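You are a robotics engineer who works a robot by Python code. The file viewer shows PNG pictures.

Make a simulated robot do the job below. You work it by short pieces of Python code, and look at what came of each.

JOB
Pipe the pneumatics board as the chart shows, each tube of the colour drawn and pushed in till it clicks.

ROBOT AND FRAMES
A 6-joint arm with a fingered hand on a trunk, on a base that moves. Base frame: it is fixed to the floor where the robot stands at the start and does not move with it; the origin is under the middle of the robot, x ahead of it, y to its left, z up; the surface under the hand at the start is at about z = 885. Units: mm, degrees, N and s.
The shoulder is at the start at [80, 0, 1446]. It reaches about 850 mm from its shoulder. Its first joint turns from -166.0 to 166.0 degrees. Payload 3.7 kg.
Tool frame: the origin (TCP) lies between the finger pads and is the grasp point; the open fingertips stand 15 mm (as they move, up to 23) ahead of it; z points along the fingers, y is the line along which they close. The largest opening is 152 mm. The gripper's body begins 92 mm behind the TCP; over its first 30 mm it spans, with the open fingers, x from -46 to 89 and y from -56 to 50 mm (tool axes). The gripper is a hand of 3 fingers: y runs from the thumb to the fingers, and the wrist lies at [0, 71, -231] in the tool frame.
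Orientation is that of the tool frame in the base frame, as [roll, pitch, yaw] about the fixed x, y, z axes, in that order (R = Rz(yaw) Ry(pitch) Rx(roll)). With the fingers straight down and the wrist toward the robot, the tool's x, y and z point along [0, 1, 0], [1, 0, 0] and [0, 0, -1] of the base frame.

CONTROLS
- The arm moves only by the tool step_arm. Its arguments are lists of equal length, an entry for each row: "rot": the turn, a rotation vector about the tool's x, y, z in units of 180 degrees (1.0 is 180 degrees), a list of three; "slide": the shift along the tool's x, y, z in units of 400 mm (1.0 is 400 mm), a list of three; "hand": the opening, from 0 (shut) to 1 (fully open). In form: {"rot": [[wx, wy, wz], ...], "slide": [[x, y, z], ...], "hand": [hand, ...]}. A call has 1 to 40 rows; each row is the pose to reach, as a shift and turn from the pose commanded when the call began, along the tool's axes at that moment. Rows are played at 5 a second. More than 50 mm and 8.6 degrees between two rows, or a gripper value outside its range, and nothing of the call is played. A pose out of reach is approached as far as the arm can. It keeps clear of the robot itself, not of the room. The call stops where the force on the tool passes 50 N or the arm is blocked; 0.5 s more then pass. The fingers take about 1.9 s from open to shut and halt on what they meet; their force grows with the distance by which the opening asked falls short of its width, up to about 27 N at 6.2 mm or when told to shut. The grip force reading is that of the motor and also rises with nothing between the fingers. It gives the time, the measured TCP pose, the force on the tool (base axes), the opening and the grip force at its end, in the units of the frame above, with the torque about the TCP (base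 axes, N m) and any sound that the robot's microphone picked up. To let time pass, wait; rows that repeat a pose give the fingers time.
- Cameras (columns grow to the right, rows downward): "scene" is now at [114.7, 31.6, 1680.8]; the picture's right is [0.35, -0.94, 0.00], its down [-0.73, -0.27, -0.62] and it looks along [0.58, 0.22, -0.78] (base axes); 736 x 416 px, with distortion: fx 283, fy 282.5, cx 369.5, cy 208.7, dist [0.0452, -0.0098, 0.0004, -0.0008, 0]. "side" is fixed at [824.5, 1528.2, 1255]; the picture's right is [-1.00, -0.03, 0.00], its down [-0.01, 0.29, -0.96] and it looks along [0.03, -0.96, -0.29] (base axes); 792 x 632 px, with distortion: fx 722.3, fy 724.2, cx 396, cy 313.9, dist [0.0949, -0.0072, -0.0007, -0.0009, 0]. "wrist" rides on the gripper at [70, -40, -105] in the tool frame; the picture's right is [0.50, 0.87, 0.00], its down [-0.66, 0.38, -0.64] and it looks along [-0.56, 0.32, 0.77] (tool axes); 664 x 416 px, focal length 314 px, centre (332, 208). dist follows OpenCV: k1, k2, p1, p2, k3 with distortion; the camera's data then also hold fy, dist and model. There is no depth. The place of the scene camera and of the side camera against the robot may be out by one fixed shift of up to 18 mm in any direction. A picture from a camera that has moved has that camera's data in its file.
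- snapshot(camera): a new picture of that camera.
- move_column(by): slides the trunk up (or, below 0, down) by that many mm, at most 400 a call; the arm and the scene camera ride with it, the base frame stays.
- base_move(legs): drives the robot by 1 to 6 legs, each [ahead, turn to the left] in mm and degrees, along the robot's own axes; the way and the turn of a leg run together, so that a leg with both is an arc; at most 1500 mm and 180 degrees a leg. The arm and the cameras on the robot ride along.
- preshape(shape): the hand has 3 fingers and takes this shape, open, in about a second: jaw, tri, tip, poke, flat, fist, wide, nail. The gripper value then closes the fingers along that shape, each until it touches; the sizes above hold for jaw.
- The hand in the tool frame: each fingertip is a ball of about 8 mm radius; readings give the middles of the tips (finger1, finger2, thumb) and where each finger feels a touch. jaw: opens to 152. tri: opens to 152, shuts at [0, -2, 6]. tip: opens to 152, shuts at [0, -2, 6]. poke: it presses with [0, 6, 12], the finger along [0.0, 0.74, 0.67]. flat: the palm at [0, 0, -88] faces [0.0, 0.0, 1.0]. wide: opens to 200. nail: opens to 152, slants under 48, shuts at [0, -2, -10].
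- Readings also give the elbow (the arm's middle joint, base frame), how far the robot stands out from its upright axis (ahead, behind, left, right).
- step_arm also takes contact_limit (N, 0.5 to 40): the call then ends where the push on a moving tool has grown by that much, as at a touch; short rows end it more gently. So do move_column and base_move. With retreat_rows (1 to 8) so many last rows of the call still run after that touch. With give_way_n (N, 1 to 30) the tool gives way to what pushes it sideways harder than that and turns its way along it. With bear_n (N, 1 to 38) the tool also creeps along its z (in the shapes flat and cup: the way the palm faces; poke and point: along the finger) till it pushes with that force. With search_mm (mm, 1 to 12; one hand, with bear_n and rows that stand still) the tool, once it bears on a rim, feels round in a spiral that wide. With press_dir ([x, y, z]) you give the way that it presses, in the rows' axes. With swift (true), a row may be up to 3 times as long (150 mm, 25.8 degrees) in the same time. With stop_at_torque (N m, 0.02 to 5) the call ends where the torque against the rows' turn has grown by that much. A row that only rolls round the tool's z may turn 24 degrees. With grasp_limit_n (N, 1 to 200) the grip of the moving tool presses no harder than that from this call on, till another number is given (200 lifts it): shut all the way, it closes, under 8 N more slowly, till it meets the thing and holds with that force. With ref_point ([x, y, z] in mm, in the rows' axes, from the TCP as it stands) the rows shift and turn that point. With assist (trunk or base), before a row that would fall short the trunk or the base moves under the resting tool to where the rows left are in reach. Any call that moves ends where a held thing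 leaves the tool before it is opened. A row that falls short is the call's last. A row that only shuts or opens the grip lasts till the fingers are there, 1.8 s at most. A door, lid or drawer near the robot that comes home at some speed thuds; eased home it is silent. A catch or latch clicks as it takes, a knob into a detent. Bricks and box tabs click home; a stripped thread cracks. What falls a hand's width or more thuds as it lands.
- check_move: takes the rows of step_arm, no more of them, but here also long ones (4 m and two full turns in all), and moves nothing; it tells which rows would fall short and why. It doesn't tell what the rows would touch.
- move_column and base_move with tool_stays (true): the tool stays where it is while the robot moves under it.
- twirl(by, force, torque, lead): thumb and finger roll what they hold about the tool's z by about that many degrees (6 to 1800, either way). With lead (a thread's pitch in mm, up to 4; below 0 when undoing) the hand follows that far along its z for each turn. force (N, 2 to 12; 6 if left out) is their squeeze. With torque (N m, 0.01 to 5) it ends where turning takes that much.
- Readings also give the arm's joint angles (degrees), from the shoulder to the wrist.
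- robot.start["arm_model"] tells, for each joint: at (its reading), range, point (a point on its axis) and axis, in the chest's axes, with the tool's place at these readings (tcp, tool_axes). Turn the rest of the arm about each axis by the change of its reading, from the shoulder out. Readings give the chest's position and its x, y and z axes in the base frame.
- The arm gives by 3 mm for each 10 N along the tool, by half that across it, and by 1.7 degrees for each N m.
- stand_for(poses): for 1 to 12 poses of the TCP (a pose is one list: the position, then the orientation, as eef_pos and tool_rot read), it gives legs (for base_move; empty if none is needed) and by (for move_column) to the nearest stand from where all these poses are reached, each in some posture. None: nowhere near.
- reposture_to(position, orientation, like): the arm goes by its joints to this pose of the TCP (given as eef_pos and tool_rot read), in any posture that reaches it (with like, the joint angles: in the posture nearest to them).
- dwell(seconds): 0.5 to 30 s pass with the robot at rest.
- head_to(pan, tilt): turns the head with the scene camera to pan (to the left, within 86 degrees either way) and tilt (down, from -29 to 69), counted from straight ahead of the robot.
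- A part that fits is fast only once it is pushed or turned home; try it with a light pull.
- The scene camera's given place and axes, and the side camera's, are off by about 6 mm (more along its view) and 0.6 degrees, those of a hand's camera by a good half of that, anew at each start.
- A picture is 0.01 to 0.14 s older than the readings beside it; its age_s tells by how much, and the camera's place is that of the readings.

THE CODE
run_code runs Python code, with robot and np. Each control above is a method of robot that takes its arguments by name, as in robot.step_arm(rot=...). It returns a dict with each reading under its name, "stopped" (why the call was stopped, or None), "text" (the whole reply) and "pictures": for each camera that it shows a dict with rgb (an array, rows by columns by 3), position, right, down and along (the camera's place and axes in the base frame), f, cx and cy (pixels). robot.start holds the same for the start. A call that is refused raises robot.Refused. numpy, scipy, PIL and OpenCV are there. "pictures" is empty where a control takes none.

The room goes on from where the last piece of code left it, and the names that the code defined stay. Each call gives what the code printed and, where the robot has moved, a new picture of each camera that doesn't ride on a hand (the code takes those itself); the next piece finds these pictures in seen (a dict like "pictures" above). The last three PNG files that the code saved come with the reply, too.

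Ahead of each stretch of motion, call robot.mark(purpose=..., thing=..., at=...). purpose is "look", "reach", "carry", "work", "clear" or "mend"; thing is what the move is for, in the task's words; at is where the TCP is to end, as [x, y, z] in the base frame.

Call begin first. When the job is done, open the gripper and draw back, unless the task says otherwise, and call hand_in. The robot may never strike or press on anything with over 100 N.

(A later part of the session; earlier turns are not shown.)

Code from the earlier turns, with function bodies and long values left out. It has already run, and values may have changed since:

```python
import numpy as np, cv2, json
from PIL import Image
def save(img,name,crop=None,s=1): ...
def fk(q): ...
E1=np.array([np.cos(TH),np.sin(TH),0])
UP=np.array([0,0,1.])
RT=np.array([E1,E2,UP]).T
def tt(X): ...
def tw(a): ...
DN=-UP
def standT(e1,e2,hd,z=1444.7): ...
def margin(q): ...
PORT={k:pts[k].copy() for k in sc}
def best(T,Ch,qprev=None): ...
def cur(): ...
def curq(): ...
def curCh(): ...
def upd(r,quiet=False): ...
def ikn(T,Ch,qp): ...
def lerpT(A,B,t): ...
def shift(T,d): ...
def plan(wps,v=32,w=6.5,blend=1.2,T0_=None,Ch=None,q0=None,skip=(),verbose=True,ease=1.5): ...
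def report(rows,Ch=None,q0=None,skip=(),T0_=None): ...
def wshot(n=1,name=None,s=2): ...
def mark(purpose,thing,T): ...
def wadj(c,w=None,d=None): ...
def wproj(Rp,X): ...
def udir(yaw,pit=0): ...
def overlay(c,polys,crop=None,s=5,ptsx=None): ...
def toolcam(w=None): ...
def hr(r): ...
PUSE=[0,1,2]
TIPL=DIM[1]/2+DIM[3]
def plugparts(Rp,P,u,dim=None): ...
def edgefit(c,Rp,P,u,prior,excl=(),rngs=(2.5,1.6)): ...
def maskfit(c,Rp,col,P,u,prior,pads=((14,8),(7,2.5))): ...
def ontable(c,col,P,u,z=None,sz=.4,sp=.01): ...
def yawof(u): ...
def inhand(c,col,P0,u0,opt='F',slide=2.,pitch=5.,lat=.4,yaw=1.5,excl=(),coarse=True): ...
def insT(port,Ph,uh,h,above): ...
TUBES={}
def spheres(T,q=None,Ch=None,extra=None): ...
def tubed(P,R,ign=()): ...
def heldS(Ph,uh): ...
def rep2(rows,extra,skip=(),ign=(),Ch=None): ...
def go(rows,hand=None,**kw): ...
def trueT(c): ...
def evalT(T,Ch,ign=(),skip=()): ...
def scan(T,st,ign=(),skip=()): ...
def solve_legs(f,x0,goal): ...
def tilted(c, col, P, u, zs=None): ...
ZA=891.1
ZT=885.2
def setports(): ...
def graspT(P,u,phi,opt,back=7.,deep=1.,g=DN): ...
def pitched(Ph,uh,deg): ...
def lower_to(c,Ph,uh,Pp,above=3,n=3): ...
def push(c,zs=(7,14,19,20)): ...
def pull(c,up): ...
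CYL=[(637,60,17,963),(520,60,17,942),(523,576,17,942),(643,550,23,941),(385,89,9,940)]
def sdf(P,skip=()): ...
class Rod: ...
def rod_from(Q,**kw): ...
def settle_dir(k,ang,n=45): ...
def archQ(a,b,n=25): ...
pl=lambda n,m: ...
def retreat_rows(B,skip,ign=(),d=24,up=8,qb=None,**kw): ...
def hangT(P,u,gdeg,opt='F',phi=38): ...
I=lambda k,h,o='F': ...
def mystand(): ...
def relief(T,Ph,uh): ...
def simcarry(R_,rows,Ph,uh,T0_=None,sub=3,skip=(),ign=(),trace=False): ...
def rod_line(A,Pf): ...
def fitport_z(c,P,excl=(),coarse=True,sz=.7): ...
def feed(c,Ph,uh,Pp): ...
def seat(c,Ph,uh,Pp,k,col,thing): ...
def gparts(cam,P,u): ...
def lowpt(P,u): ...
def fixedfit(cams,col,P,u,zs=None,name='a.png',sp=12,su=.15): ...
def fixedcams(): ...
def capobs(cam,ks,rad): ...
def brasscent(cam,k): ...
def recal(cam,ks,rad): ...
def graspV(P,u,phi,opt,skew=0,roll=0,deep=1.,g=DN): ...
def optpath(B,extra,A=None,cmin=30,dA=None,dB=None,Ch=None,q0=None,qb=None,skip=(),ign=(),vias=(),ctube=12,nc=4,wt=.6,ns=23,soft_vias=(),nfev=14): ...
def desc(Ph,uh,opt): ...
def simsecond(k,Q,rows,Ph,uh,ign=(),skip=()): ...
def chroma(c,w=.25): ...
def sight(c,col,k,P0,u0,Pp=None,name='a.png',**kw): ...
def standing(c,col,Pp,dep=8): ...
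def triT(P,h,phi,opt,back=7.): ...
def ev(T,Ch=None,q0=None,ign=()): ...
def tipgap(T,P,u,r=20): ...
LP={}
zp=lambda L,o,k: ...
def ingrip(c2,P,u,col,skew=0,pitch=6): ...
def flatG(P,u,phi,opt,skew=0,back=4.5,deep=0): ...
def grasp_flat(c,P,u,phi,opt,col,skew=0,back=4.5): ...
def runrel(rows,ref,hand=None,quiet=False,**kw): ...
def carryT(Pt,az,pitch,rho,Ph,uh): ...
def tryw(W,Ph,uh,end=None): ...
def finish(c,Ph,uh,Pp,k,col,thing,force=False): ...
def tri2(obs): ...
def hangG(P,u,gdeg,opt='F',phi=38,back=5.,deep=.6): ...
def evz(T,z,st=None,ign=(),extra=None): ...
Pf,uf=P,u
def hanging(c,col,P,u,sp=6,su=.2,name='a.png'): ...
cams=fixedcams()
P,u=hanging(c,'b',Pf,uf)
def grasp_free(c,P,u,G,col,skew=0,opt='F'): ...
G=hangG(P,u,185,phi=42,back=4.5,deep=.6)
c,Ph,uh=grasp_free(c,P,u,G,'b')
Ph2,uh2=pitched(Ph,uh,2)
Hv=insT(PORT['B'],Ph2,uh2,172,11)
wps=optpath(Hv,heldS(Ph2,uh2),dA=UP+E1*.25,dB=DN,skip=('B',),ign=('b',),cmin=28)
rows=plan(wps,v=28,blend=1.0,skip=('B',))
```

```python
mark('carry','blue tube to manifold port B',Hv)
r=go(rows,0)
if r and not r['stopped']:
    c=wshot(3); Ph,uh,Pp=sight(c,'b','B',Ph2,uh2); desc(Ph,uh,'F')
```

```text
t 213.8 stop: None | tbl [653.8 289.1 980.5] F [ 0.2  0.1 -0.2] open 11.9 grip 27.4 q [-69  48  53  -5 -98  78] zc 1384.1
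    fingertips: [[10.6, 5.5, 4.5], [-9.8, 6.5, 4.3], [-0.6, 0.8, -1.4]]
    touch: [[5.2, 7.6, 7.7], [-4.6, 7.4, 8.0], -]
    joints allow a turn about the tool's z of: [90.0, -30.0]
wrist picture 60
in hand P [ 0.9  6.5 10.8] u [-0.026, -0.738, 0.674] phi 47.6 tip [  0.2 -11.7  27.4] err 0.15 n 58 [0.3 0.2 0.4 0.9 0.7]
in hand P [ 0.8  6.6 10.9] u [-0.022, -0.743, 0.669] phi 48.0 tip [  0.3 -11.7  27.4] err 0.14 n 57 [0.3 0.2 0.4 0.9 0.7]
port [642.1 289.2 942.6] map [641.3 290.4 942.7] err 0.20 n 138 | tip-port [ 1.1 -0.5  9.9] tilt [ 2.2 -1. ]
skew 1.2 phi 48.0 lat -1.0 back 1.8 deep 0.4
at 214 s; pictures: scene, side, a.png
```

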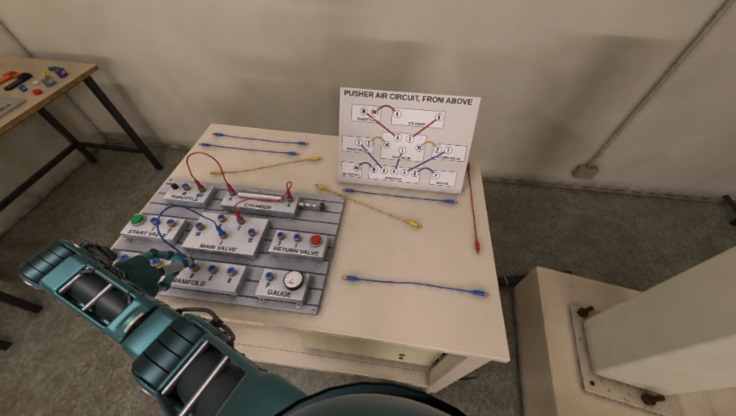

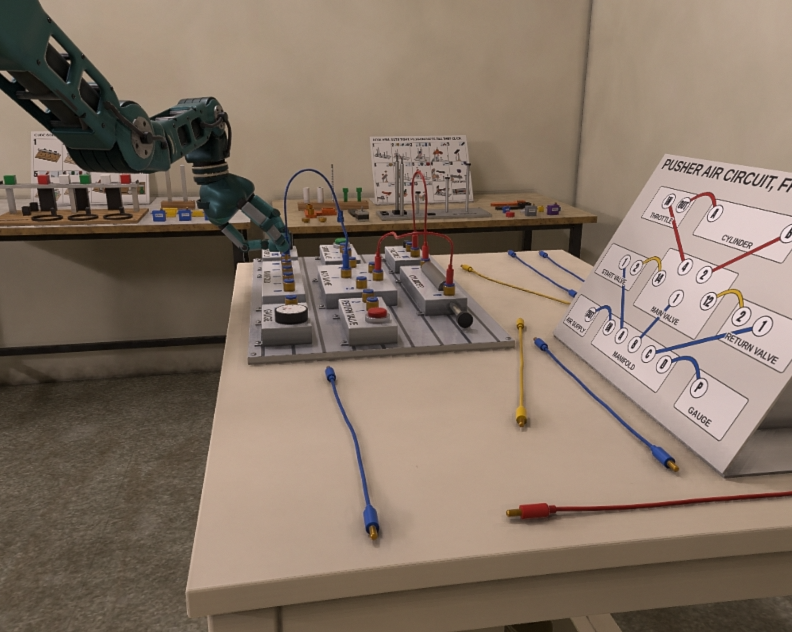

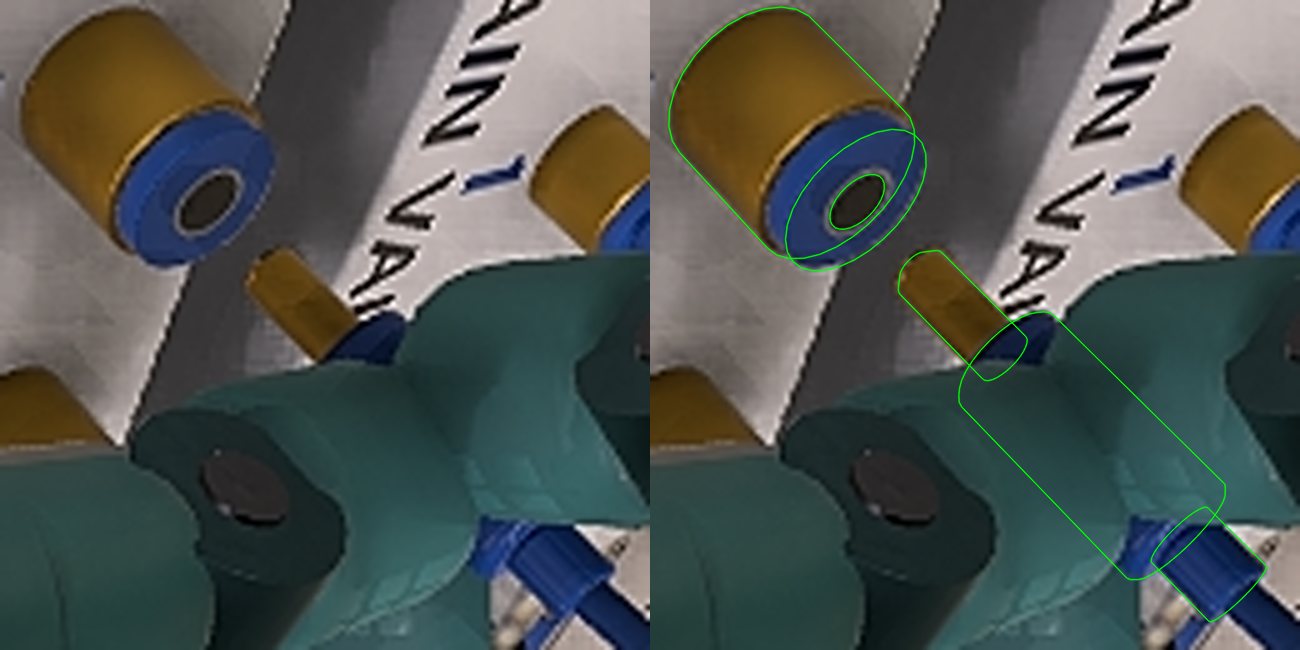

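```python
c,Ph,uh,Pp,ok=finish(c,Ph,uh,Pp,'B','b','blue tube into manifold port B')
```

```text
t 216.0 stop: stopped in row 9: the force on the tool changed by as much as was asked; the commanded pose now lies on the row's line, as far along as the tool got | tbl [653.1 289.2 963.3] F [ 1.  -0.1 -0.8] open 11.9 grip 26.7 q [-70  48  48  -8 -93  79] zc 1384.0
    fingertips: [[10.6, 5.5, 4.5], [-9.8, 6.5, 4.3], [-0.6, 0.8, -1.4]]
    touch: [[4.6, 7.7, 7.8], [-5.4, 7.2, 8.3], -]
    joints allow a turn about the tool's z of: [90.0, -20.0]
    stopped in row 9: the force on the tool changed by as much as was asked; the commanded pose now lies on the row's line, as far along as the tool got
wrist picture 61
stem depth about 7.5
t 217.1 stop: None | tbl [653.  288.  953.4] F [ 0.2  2.8 15.5] open 11.7 grip 27.3 q [-70  48  44  -8 -89  79] zc 1384.5
    fingertips: [[10.6, 5.5, 4.5], [-9.8, 6.5, 4.3], [0.1, 1.0, -1.7]]
    touch: [[5.6, 6.8, 7.9], [-5.2, 7.2, 8.6], -]
    joints allow a turn about the tool's z of: [90.0, -10.0]
    heard: snap
wrist picture 62
moved [-0.9 -0.1 -8. ]
t 217.9 stop: None | tbl [653.4 287.8 956. ] F [ 2.2 -0.4 -6.6] open 11.7 grip 26.9 q [-70  48  47  -7 -92  78] zc 1384.3
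    fingertips: [[10.6, 5.5, 4.5], [-9.8, 6.5, 4.3], [0.1, 1.0, -1.7]]
    touch: [[4.8, 7.1, 7.7], [-4.9, 6.5, 7.7], -]
    joints allow a turn about the tool's z of: [90.0, -20.0]
wrist picture 63
moved [-1.7 -0.8  3.1]
seated True
at 218 s; pictures: scene, side, b.png
```

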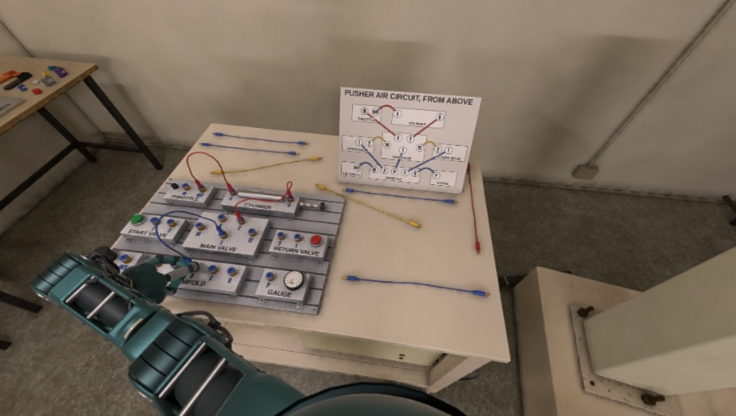

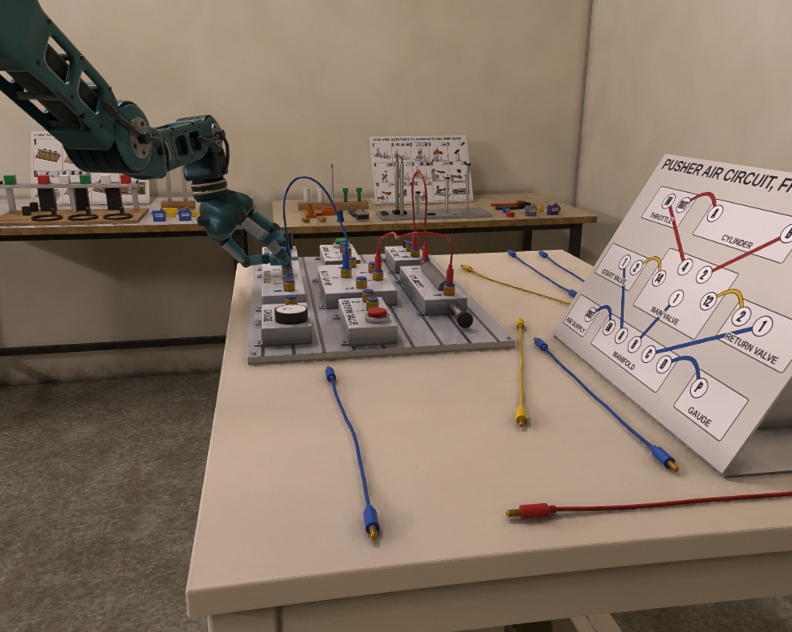

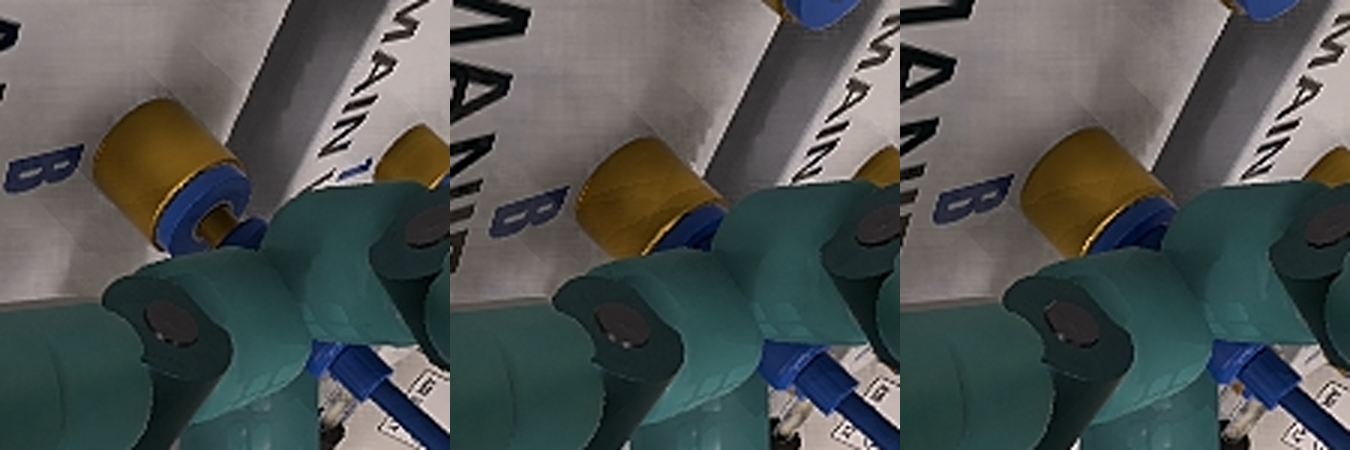

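```python
TUBES.pop('b'); TUBES['b1']=archQ('M1','B')
def pull(c,up):
    Tc=trueT(c); up=up-1; r=runrel([shift(Tc,UP*z) for z in (up*.45,up*.85,up)],Tc,0)
    c2=wshot(1); print('moved',(trueT(c2)[:3,3]-Tc[:3,3])@RT); return c2,r
cams=fixedcams(); cams[0]=recal(cams[0],['R1','R2','P','M12','C','D','S1','S2','M14','TI'],5)
for nm,col,e,yw in (('bA_r','b',(601,692),-90),('bA_l','b',(598,1026),90),('yL_l','y',(401,847),70),('yL_r','y',(288,533),-110),('bC_l','b',(297,964),90),('bC_r','b',(292,627),-90),('rB_f','r',(455,1035),0)):
    print(nm,end=' '); P_,u_=fixedfit(cams,col,tw([e[0],e[1],ZA]),udir(yw),zs=ZT,name='z.png'); LP[nm]=(np.r_[P_[:2],ZA],udir(yawof(u_)))
ZS=np.arange(1050,1476,25)
for nm in ('yL_l','yL_r','bC_l','bC_r','bA_l','bA_r'):
    for e2 in (600,777,950):
        print(nm,e2,[(o,sk,scan(flatG(*LP[nm],39,o,sk),(1038,e2,180))) for o in 'F' for sk in ((0,12,24) if nm[-1]=='l' else (0,-12,-24))])
```

```text
recal 4 [-7.61, 2.13, -0.58, 0.06, 0.11, -0.15] res 0.07
recal 8 [-0.52, 1.86, 6.71, 0.21, -0.06, 0.1] res 0.11
bA_r plug at [602.2 688.4 890.1] yaw -89.1 pitch -0.1
bA_l plug at [ 599.  1023.3  893.1] yaw 86.3 pitch -7.2
yL_l plug at [402.2 850.1 892.4] yaw 70.6 pitch 4.4
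yL_r plug at [292.7 539.3 891.2] yaw -107.9 pitch -5.5
bC_l plug at [297.9 961.4 891.6] yaw 84.0 pitch -5.9
bC_r plug at [292.8 628.2 890. ] yaw -92.4 pitch -0.1
rB_f plug at [ 455.4 1034.3  890.2] yaw -1.1 pitch 0.1
yL_l 600 [('F', 0, None), ('F', 12, '1125-1125 c16 t86'), ('F', 24, '1200-1250 c16 t85')]
yL_l 777 [('F', 0, None), ('F', 12, None), ('F', 24, '1125-1200 c16 t85')]
yL_l 950 [('F', 0, None), ('F', 12, None), ('F', 24, None)]
yL_r 600 [('F', 0, None), ('F', -12, '1125-1175 c4 t105'), ('F', -24, None)]
yL_r 777 [('F', 0, '1050-1075 c6 t111'), ('F', -12, '1150-1225 c4 t105'), ('F', -24, None)]
yL_r 950 [('F', 0, None), ('F', -12, '1050-1100 c4 t105'), ('F', -24, None)]
bC_l 600 [('F', 0, None), ('F', 12, None), ('F', 24, None)]
bC_l 777 [('F', 0, None), ('F', 12, None), ('F', 24, '1050-1100 c16 t209')]
bC_l 950 [('F', 0, None), ('F', 12, None), ('F', 24, None)]
bC_r 600 [('F', 0, None), ('F', -12, None), ('F', -24, None)]
bC_r 777 [('F', 0, None), ('F', -12, None), ('F', -24, '1125-1175 c16 t178')]
bC_r 950 [('F', 0, None), ('F', -12, None), ('F', -24, '1100-1150 c16 t178')]
bA_l 600 [('F', 0, '1225-1425 c16 t287'), ('F', 12, '1225-1450 c16 t310'), ('F', 24, '1175-1475 c16 t344')]
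bA_l 777 [('F', 0, '1250-1450 c16 t287'), ('F', 12, '1200-1475 c16 t310'), ('F', 24, '1175-1475 c16 t344')]
bA_l 950 [('F', 0, None), ('F', 12, '1200-1475 c16 t310'), ('F', 24, '1175-1475 c16 t344')]
bA_r 600 [('F', 0, None), ('F', -12, None), ('F', -24, None)]
bA_r 777 [('F', 0, None), ('F', -12, '1200-1475 c16 t253'), ('F', -24, '1150-1475 c16 t253')]
bA_r 950 [('F', 0, '1225-1475 c16 t253'), ('F', -12, '1200-1475 c16 t253'), ('F', -24, '1150-1475 c16 t253')]
at 218 s; pictures: z.png
```

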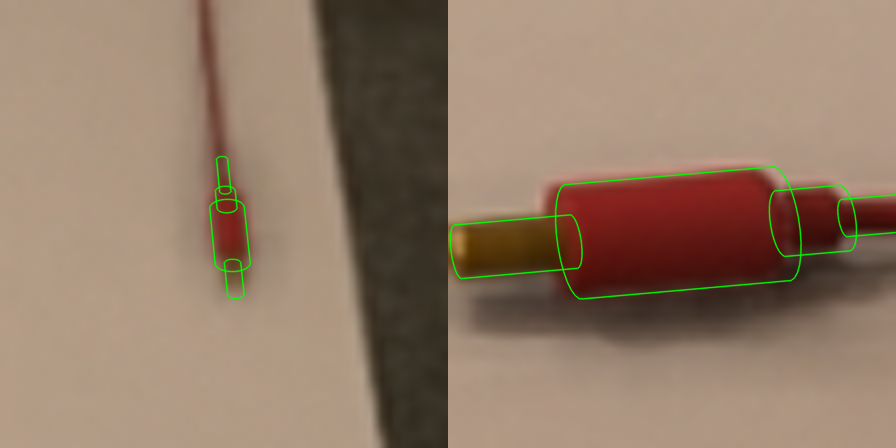

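```python
for nm in ('yL_l','yL_r','bC_l','bC_r'):
    for e2 in (600,777,900):
        print(nm,e2,[(o,sk,scan(flatG(*LP[nm],41,o,sk),(1040,e2,180))) for o in 'T' for sk in ((0,10,20) if nm[-1]=='l' else (0,-10,-20))])
st=mystand()
for k in ('M12','R2','R1','P','D'):
    for o in 'FT': print(k,o,{h:scan(I(k,h,o),st) for h in (-120,-100,-80,-60,-30,0,60,90) if scan(I(k,h,o),st)})
for nm,Pt,pt in (('M12',(760,393,850),58),('R2',(760,455,850),58),('R1',(760,505,850),58),('P',(753,470,746),88),('D',(753,420,746),88)):
    print('hang',nm,{(g,ph):scan(hangG(tw(np.array(Pt,float)),udir(0,pt),g,phi=ph),st) for g in (170,180,190) for ph in (42,)})
```

```text
yL_l 600 [('T', 0, '1050-1300 c17 t147'), ('T', 10, '1125-1350 c17 t150'), ('T', 20, '1175-1400 c17 t160')]
yL_l 777 [('T', 0, '1050-1250 c17 t147'), ('T', 10, '1125-1325 c17 t150'), ('T', 20, '1175-1400 c17 t160')]
yL_l 900 [('T', 0, '1050-1050 c17 t147'), ('T', 10, '1050-1225 c17 t150'), ('T', 20, '1125-1325 c17 t160')]
yL_r 600 [('T', 0, None), ('T', -10, None), ('T', -20, None)]
yL_r 777 [('T', 0, None), ('T', -10, None), ('T', -20, None)]
yL_r 900 [('T', 0, None), ('T', -10, None), ('T', -20, None)]
bC_l 600 [('T', 0, None), ('T', 10, None), ('T', 20, None)]
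bC_l 777 [('T', 0, None), ('T', 10, '1050-1200 c5 t272'), ('T', 20, '1050-1275 c14 t287')]
bC_l 900 [('T', 0, None), ('T', 10, '1050-1150 c5 t276'), ('T', 20, '1050-1275 c14 t287')]
bC_r 600 [('T', 0, None), ('T', -10, None), ('T', -20, None)]
bC_r 777 [('T', 0, None), ('T', -10, None), ('T', -20, None)]
bC_r 900 [('T', 0, None), ('T', -10, None), ('T', -20, None)]
M12 F {-120: '1400-1475 c21 t14', -100: '1375-1475 c4 t3', -80: '1350-1450 c4 t-4', -60: '1275-1350 c25 t-13'}
M12 T {-120: '1175-1475 c21 t14', -100: '1225-1475 c4 t3', -80: '1375-1475 c4 t-10', -60: '1225-1400 c16 t-13'}
R2 F {-120: '1425-1475 c21 t44', -100: '1400-1475 c5 t28', -80: '1375-1475 c6 t13', -60: '1350-1425 c25 t0', -30: '1225-1275 c39 t-11'}
R2 T {-120: '1200-1475 c21 t44', -100: '1225-1475 c5 t28', -80: '1350-1475 c6 t13', -60: '1225-1425 c25 t0', -30: '1050-1150 c16 t-17'}
R1 F {-120: '1425-1475 c19 t80', -100: '1425-1475 c9 t64', -80: '1400-1475 c9 t47', -60: '1350-1475 c20 t32', -30: '1275-1350 c44 t13', 90: '1275-1350 c17 t-9'}
R1 T {-120: '1200-1475 c19 t80', -100: '1225-1475 c9 t64', -80: '1350-1475 c9 t47', -60: '1225-1450 c20 t32', -30: '1175-1225 c44 t13'}
P F {-120: '1475-1475 c12 t149', -100: '1450-1475 c5 t132', -80: '1450-1475 c5 t119', -60: '1450-1475 c13 t109', -30: '1400-1475 c21 t67', 0: '1375-1450 c21 t37', 90: '1375-1475 c5 t37'}
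P T {-120: '1275-1475 c12 t149', -100: '1250-1475 c5 t132', -80: '1200-1475 c5 t119', -60: '1325-1475 c13 t75', -30: '1200-1450 c21 t20'}
D F {-120: '1450-1475 c21 t85', -100: '1425-1475 c9 t95', -80: '1425-1475 c9 t89', -60: '1400-1475 c25 t73', -30: '1350-1450 c23 t46', 0: '1250-1300 c21 t21'}
D T {-120: '1075-1475 c21 t85', -100: '1125-1475 c9 t95', -80: '1200-1475 c9 t65', -60: '1350-1475 c25 t28', -30: '1175-1400 c23 t17'}
hang M12 {(170, 42): '1400-1475 c10 t89', (180, 42): '1425-1475 c16 t105', (190, 42): '1425-1475 c10 t119'}
hang R2 {(170, 42): '1450-1475 c10 t131', (180, 42): '1450-1475 c16 t150', (190, 42): '1475-1475 c10 t168'}
hang R1 {(170, 42): '1475-1475 c10 t172', (180, 42): '1475-1475 c16 t193', (190, 42): None}
hang P {(170, 42): '1275-1450 c45 t221', (180, 42): '1275-1475 c51 t235', (190, 42): '1275-1475 c45 t246'}
hang D {(170, 42): '1250-1425 c45 t195', (180, 42): '1275-1450 c51 t206', (190, 42): '1275-1450 c45 t215'}
at 218 s; pictures: none, as the robot has not moved
```

```python
Py,uy=LP['yL_l']
for z in (1180,1205,1230,1255):
    Ch=standT(*mystand(),z); print(z,[(sk,evalT(flatG(Py,uy,39,'T',sk),Ch),best(flatG(Py,uy,39,'T',sk),Ch)[0].round().astype(int).tolist()) for sk in (0,6) if best(flatG(Py,uy,39,'T',sk),Ch)[0] is not None])
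G=flatG(Py,uy,39,'T',4); dz=1385-1225
B=shift(G,UP*(26+dz)); print(ev(B))
rows=retreat_rows(B,('B',),cmin=50)
```

```text
1180 [(0, (13, 15, 140), [-11, 58, 50, -38, -87, 159]), (6, (21, 15, 140), [-11, 54, 60, -36, -88, 151])]
1205 [(0, (11, 15, 140), [-11, 57, 47, -38, -84, 161]), (6, (19, 15, 140), [-11, 52, 57, -36, -85, 153])]
1230 [(0, (8, 15, 140), [-11, 56, 42, -39, -80, 164]), (6, (16, 15, 140), [-11, 51, 54, -36, -81, 156])]
1255 [(0, (4, 15, 140), [-11, 57, 36, -40, -76, 168]), (6, (13, 15, 140), [-11, 51, 49, -37, -77, 159])]
('m16 c170 t245', [-11, 54, 55, -37, -85, 155])
rows 31 min margin 7@17 min clear 15@0 max dq 7 max step [35.1  7.1] end q [-11  54  55 -37 -85 155]
 path [[653, 288, 956], [682, 284, 996], [683, 324, 1019], [652, 404, 1020], [624, 491, 1019], [599, 583, 1016], [539, 681, 1023], [446, 764, 1060], [400, 843, 1089]]
 clear [3, 8, 12, 29, 44, 56, 62, 64, 63, 56, 54, 51, 50, 49, 49, 47, 50, 51, 52, 54, 51, 47, 47, 56, 79, 94, 109, 132, 154, 163, 173, 172, 171]
 tubes [17, 14, 12, 15, 22, 29, 24, 21, 22, 22, 27, 27, 0, -12, 3, 21, 39, 47, 54, 45, 41, 49, 62, 64, 70, 82, 97, 118, 146, 178, 213, 240, 246]
at 218 s; pictures: none, as the robot has not moved
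```

```python
G=flatG(Py,uy,39,'T',6); dz=1384-1230
B=shift(G,UP*(26+dz))
rows=retreat_rows(B,('B',),cmin=50,ctube=35,wt=3,nc=5,soft_vias=[(.45,tw([600,520,1110]))],nfev=25)
```

```text
rows 28 min margin 7@12 min clear 15@0 max dq 6 max step [32.   6.5] end q [-11  52  57 -36 -85 153]
 path [[653, 288, 956], [686, 285, 1001], [688, 369, 1027], [659, 462, 1033], [620, 552, 1036], [556, 649, 1045], [477, 744, 1062], [403, 839, 1082]]
 clear [3, 8, 12, 31, 48, 60, 66, 66, 69, 65, 65, 65, 60, 60, 57, 52, 54, 65, 69, 63, 68, 81, 99, 112, 134, 159, 165, 171, 171, 169]
 tubes [17, 14, 12, 17, 27, 28, 34, 47, 60, 69, 59, 42, 31, 37, 56, 75, 90, 81, 63, 57, 66, 71, 79, 94, 116, 144, 176, 209, 236, 241]
at 218 s; pictures: none, as the robot has not moved
```

```python
mark('clear','blue tube, seated in manifold port B',rows[3])
mark('reach','yellow tube (for return valve 2 to main valve 12)',G)
r=go(rows,hr(20))
if r and not r['stopped']:
    r=upd(robot.move_column(by=-dz))
    c=wshot(3); P,u=ontable(c,'y',Py,uy)
    def show2(c,P,u,name='a.png',w=75):
        pa=plugparts(wadj(c),P,u); m=np.concatenate(pa[:3]).mean(0).astype(int); cr=(m[0]-w,m[1]-w,m[0]+w,m[1]+w)
        Image.fromarray(np.concatenate([overlay(c,[],cr,4),overlay(c,pa,cr,4)],1)).save(name)
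    show2(c,P,u)
```

```text
t 225.6 stop: None | tbl [ 401.4  845.1 1088. ] F [-0.9 -0.2 -0.2] open 24.8 grip 0.0 q [-11  52  58 -36 -85 153] zc 1384.6
    fingertips: [[18.0, 10.1, 6.1], [-17.7, 11.2, 5.7], [0.3, -20.2, 5.9]]
    joints allow a turn about the tool's z of: [10.0, -60.0]
t 228.0 stop: None | tbl [399.7 844.1 933.7] F [ 0.3 -0.1  0.4] open 24.8 grip 0.1 q [-11  52  58 -36 -86 153] zc 1229.5
    fingertips: [[18.0, 10.1, 6.1], [-17.7, 11.2, 5.7], [0.3, -20.2, 5.9]]
wrist picture 64
numpy/_core/fromnumeric.py:3860: RuntimeWarning: Mean of empty slice.
  return _methods._mean(a, axis=axis, dtype=dtype,
numpy/_core/_methods.py:144: RuntimeWarning: invalid value encountered in scalar divide
  ret = ret.dtype.type(ret / rcount)
plug at [397.  843.6 891.1] yaw 45.7 pitch 0.0 err nan n 0
at 228 s; pictures: scene, side, a.png
```

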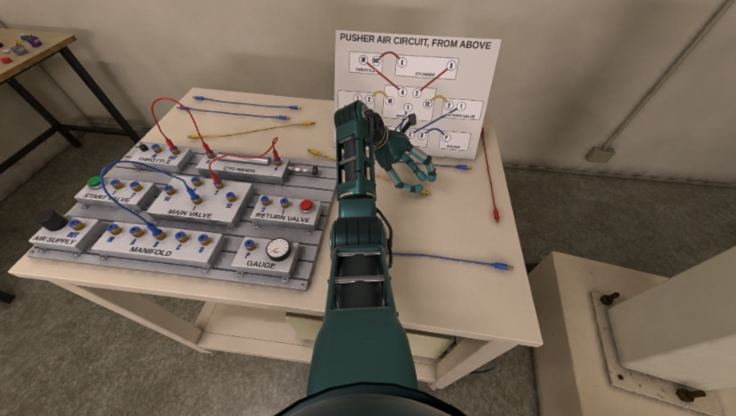

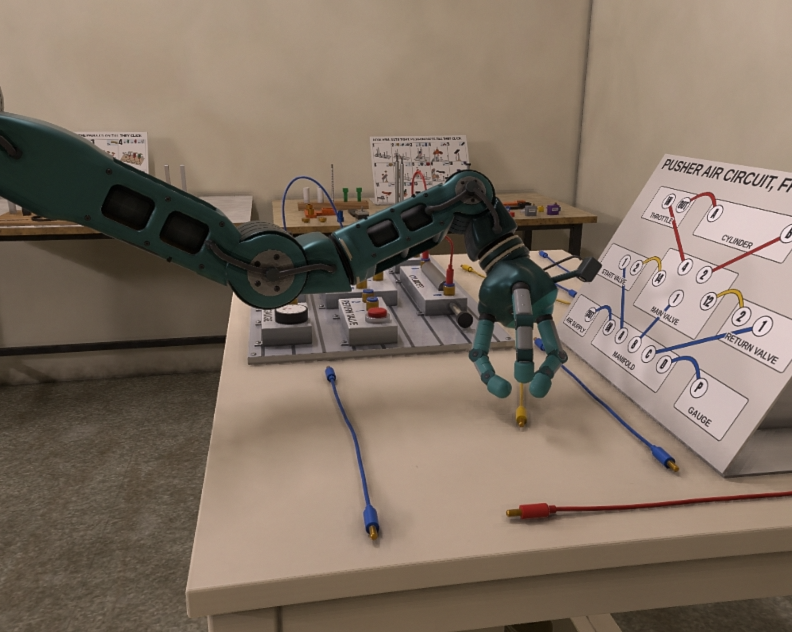

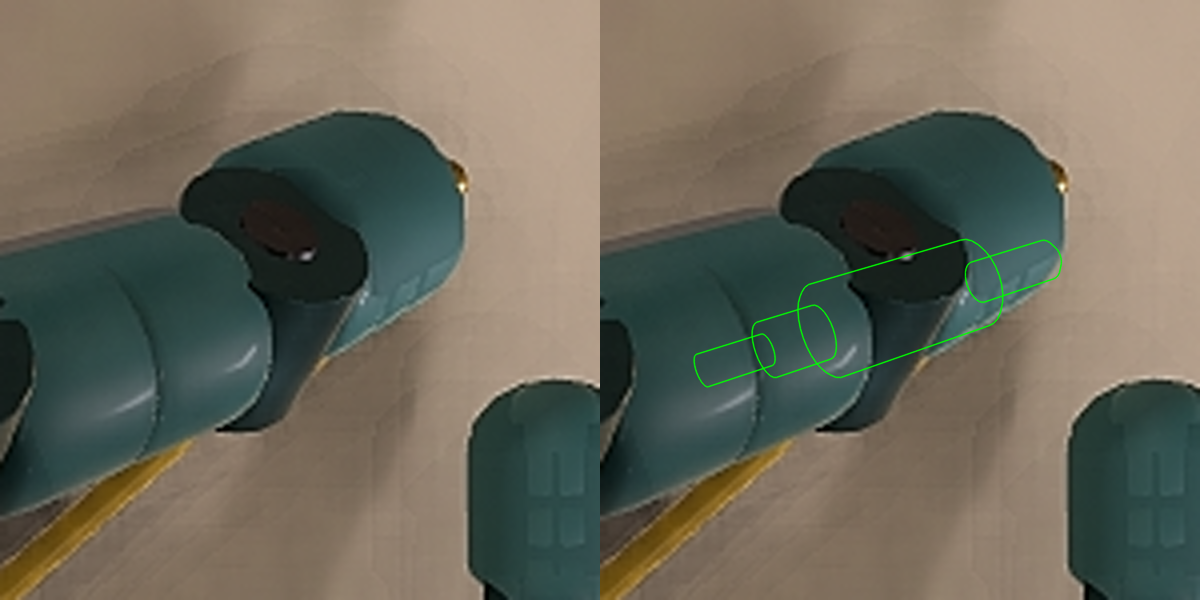

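```python
show2(c,Py,uy)
Rp=wadj(c); print(wproj(Rp,np.array([Py+uy*TIPL])))
for up in (14,10,7):
    T=shift(G,UP*up); a=np.linalg.inv(T); Pt=a[:3]@np.r_[Py,1]; ut=a[:3,:3]@uy; print(up,wproj(toolcam(),np.array([Pt-ut*12,Pt+ut*12,Pt+ut*TIPL])).round().tolist(),tipgap(T,Py,uy))
save(c['rgb'],'b.png',(200,100,420,280),4)
```

```text
[[311.4 155.7]]
14 [[288.0, 200.0], [319.0, 169.0], [334.0, 154.0]] [24.2  9.3  8.2]
10 [[293.0, 201.0], [324.0, 169.0], [339.0, 153.0]] [20.2  7.   5.8]
7 [[297.0, 202.0], [328.0, 169.0], [343.0, 153.0]] [17.2  5.6  4.3]
at 228 s; pictures: a.png, b.png
```

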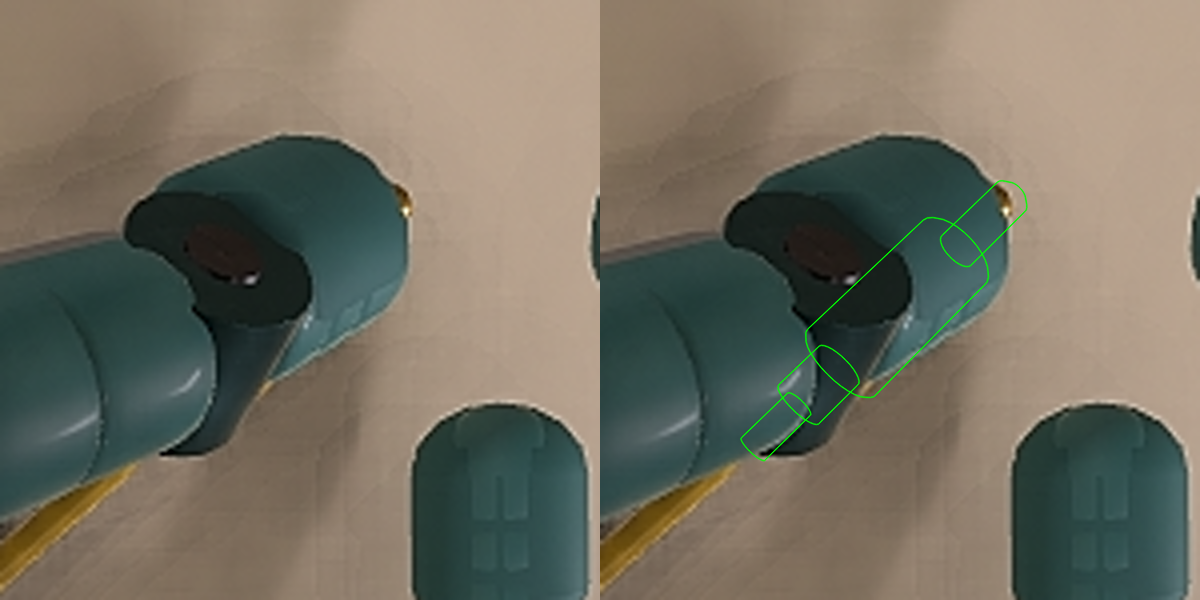

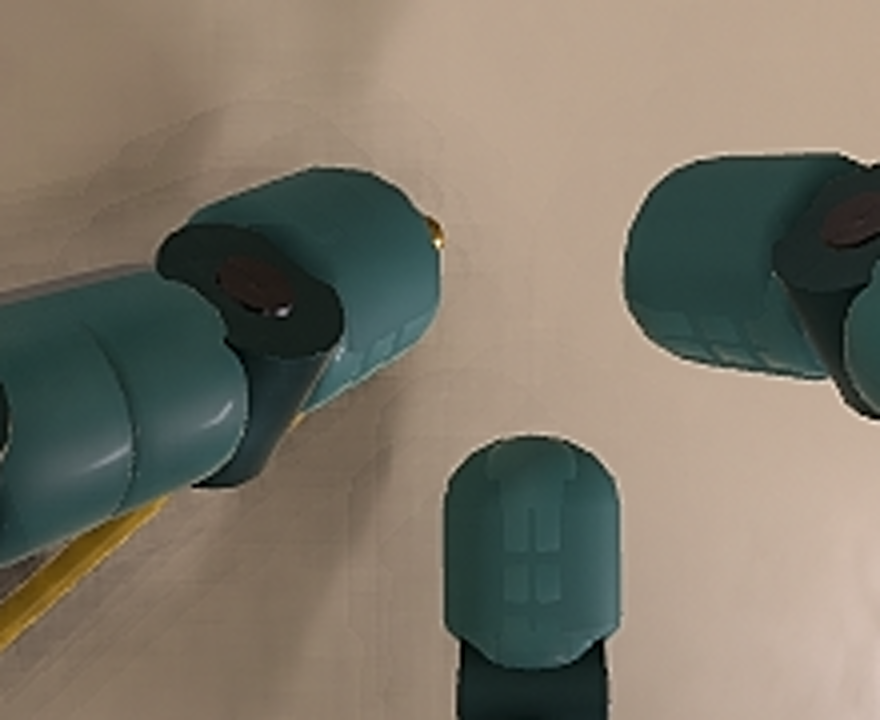

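```python
Py=Py-uy*2; G=flatG(Py,uy,39,'T',5); Tc=trueT(c); A_=shift(G,UP*8)
r=runrel([lerpT(Tc,A_,t) for t in (.25,.7,1)],Tc,hr(20))
c=wshot(3); P,u=ontable(c,'y',Py,uy); show2(c,P,u)
```

```text
t 229.0 stop: None | tbl [398.8 840.4 911.7] F [ 0.7  0.5 -0.4] open 24.8 grip 0.0 q [-11  52  52 -37 -82 157] zc 1229.5
    fingertips: [[18.0, 10.1, 6.1], [-17.7, 11.2, 5.7], [0.3, -20.2, 5.9]]
    joints allow a turn about the tool's z of: [10.0, -50.0]
wrist picture 65
plug at [400.7 847.  891.2] yaw 70.8 pitch 0.1 err 0.12 n 89
at 229 s; pictures: scene, side, a.png
```

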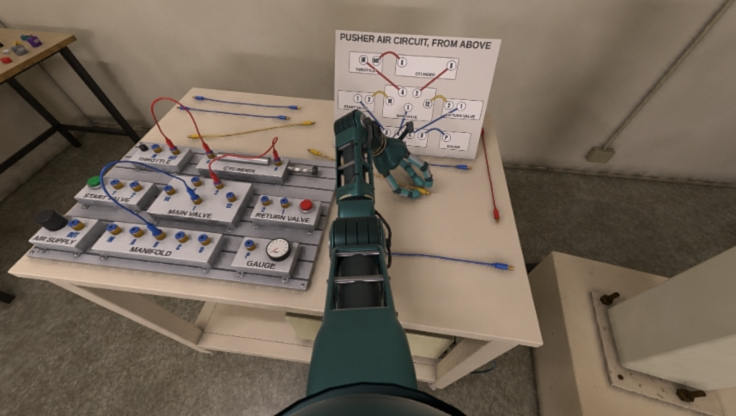

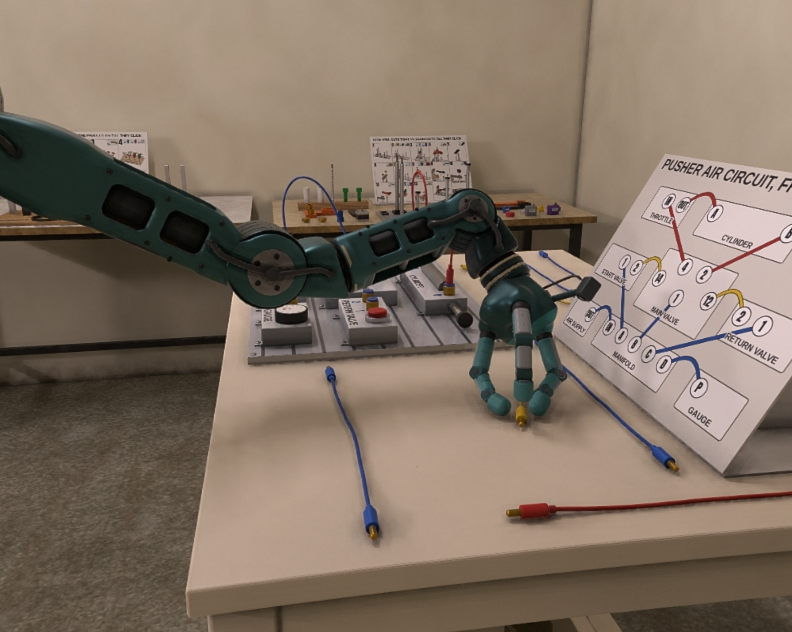

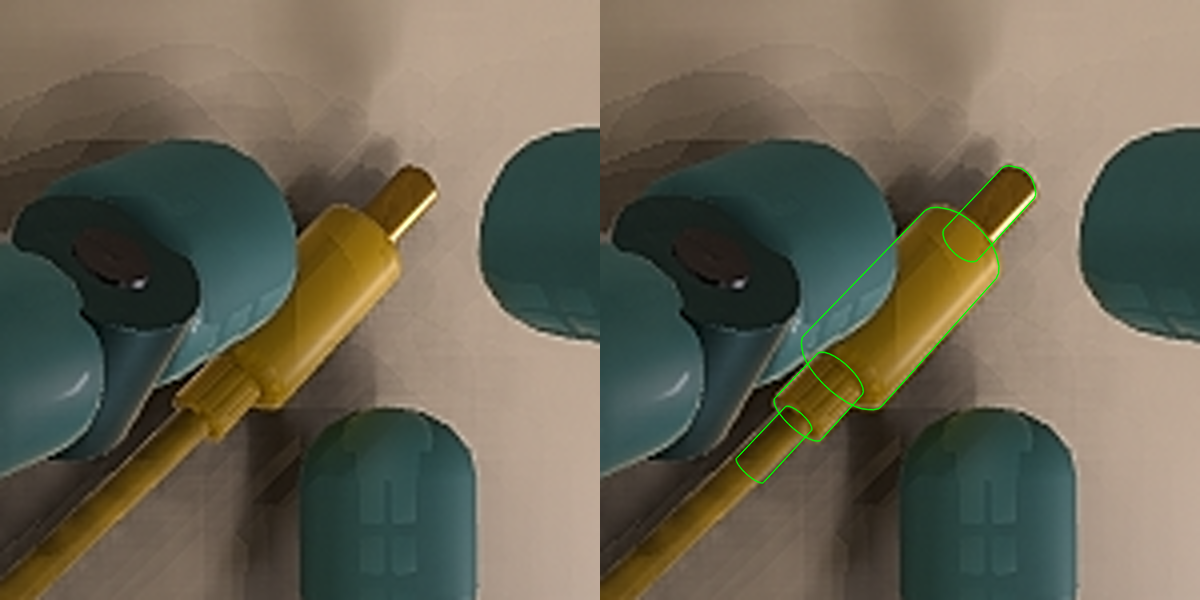

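```python
def grasp_low(c,P,u,phi,opt,col,skew=0,back=5.):
    G=flatG(P,u,phi,opt,skew,back); Tc=trueT(c); A_=shift(G,UP*4); print(ev(G))
    rows=[lerpT(Tc,A_,t) for t in (.55,1)]+[shift(G,UP*z) for z in (1.8,0,-1.3,-1.3,-1.3)]
    r=runrel(rows,Tc,[hr(20)]*2+[hr(18),hr(15.5),hr(12),0,0])
    c2=wshot(2); Ph,uh=ingrip(c2,P,u,col,skew); desc(Ph,uh,opt); return c2,Ph,uh
PUSE[:]=[0,1]
c,Ph,uh=grasp_low(c,P,u,39,'T','y',4)
```

```text
('m12 c15 t136', [-11, 53, 49, -37, -81, 159])
t 230.9 stop: None | tbl [397.7 840.9 904.6] F [-0.3 -0.3  2.3] open 16.8 grip 26.7 q [-11  54  48 -38 -80 160] zc 1229.5
    mean force: [0.08, -0.27, 3.07]
    fingertips: [[1.1, 1.4, -1.0], [-10.5, 6.7, 2.6], [-0.1, -11.3, 2.7]]
    touch: [-, [-8.9, 1.2, 7.2], [-2.6, -7.2, 4.5]]
    joints allow a turn about the tool's z of: [10.0, -40.0]
wrist picture 66
expected [-3.7  0.2 15. ] [0.51, 0.371, 0.776]
in hand P [-3.1 -1.8 15.3] u [0.545, 0.284, 0.789] phi 37.9 tip [10.4  5.2 34.8] err 0.27 n 41 [0.4 0.4 0.7 1.4 0.8]
skew 1.5 phi 37.9 lat -0.2 back 7.1 deep 0.3
at 231 s; pictures: scene, side, a.png
```

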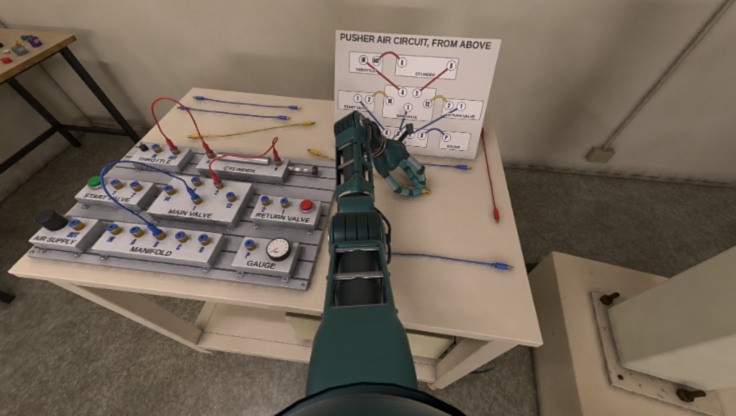

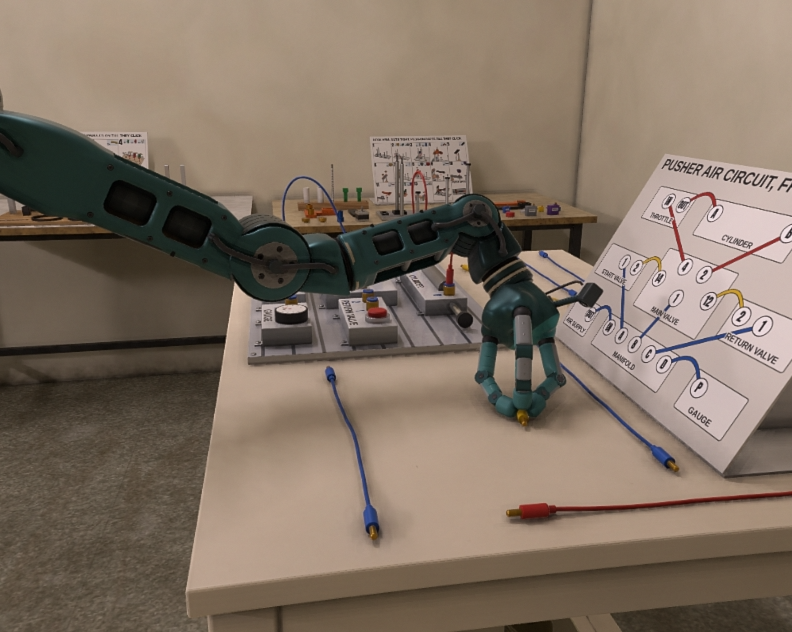

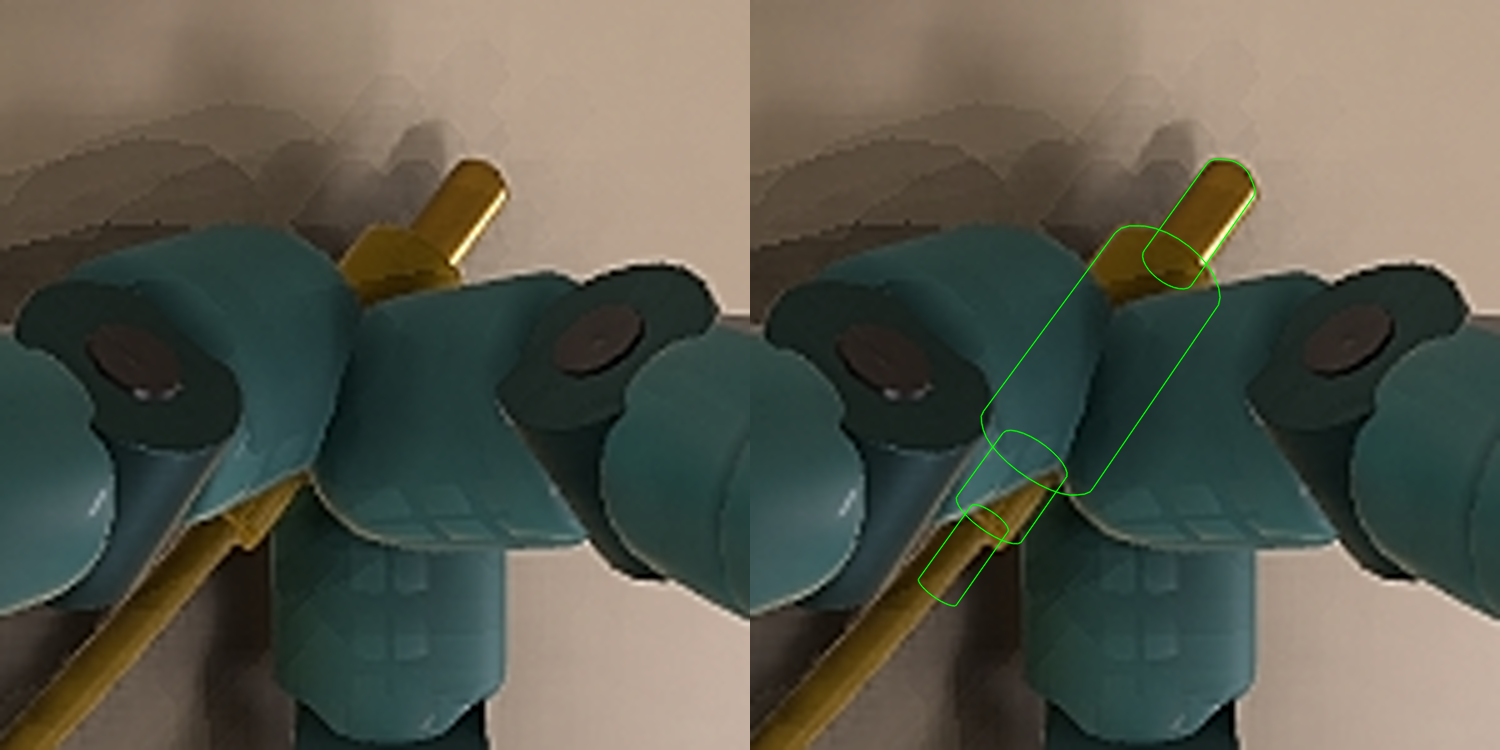

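```python
PUSE[:]=[0,1,2]; Ph,uh=inhand(chroma(c),'y',Ph,uh,pitch=6,yaw=5,lat=1,slide=2,coarse=False); Ph,uh=inhand(chroma(c),'y',Ph,uh,pitch=6,yaw=5,lat=1,slide=2,coarse=False); desc(Ph,uh,'T')
Image.fromarray(np.concatenate([overlay(c,[],(255,110,405,260),5),overlay(c,plugparts(toolcam(),Ph,uh),(255,110,405,260),5)],1)).save('a.png')
Ph2,uh2=pitched(Ph,uh,8)
print(CYL)
def tryw(W,Ph,uh,end=None,Ch=None,q=None):
    Ts=[carryT(*w,Ph,uh) for w in W]; q=curq() if q is None else q; Ch=curCh() if Ch is None else Ch
    for w,T in zip(list(W)+['end'],Ts+([end] if end is not None else [])):
        q_=ikn(T,Ch,q); print(w,None if q_ is None else (q_.round().astype(int).tolist(),round(margin(q_)))); q=q if q_ is None else q_
    return Ts
for h in (-108,-116,-124):
    for ph in (0,8,16):
        T=insT(PORT['R2'],*pitched(Ph,uh,ph),h,-15); P_,R_=spheres(T); print(h,ph,(sdf(P_,('R2',))-R_)[:15].min().round(),tubed(P_,R_).min().round(),end=' | ')
    print()
dz=1445-curCh()[2,3]; Ch2=shift(curCh(),UP*dz); T1=shift(cur(),UP*dz)
Hv=insT(PORT['R2'],Ph2,uh2,-118,11)
W=[((430,825,1185),-100,32,-3),((500,700,1245),-70,55,-38),((620,560,1235),-25,55,-85),((690,452,1150),-10,48,-100),((640,447,1060),-12,62,-103),((552,468,1008),-15,82,-103)]
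Ts=tryw(W,Ph2,uh2,Hv,Ch2)
```

```text
in hand P [-3.1 -2.1 15.1] u [0.557, 0.293, 0.777] phi 39.0 tip [10.6  5.1 34.3] err 0.19 n 43 [0.3 0.3 0.6 1.1 0.6]
in hand P [-3.1 -2.1 15.1] u [0.558, 0.296, 0.775] phi 39.2 tip [10.6  5.1 34.2] err 0.15 n 43 [0.3 0.3 0.6 1.1 0.7]
skew 1.3 phi 39.1 lat 0.1 back 6.8 deep 0.1
[(637, 60, 17, 963), (520, 60, 17, 942), (523, 576, 17, 942), (643, 550, 23, 941), (385, 89, 9, 940)]
-108 0 1.0 31.0 | -108 8 -3.0 38.0 | -108 16 -3.0 46.0 | 
-116 0 6.0 38.0 | -116 8 3.0 45.0 | -116 16 3.0 53.0 | 
-124 0 11.0 44.0 | -124 8 9.0 52.0 | -124 16 5.0 58.0 | 
((430, 825, 1185), -100, 32, -3) ([2, 48, 94, 3, -104, 159], 11)
((500, 700, 1245), -70, 55, -38) ([0, 34, 134, -159, 102, 1], -47)
((620, 560, 1235), -25, 55, -85) ([-28, -2, 156, -178, 62, 12], -14)
((690, 452, 1150), -10, 48, -100) ([-65, -17, 132, -76, -32, -101], 15)
((640, 447, 1060), -12, 62, -103) ([-55, -12, 116, -74, -30, -86], 31)
((552, 468, 1008), -15, 82, -103) ([-34, -1, 105, -21, -27, -121], 42)
end ([-28, 5, 95, -4, -27, -133], 39)
at 231 s; pictures: a.png
```

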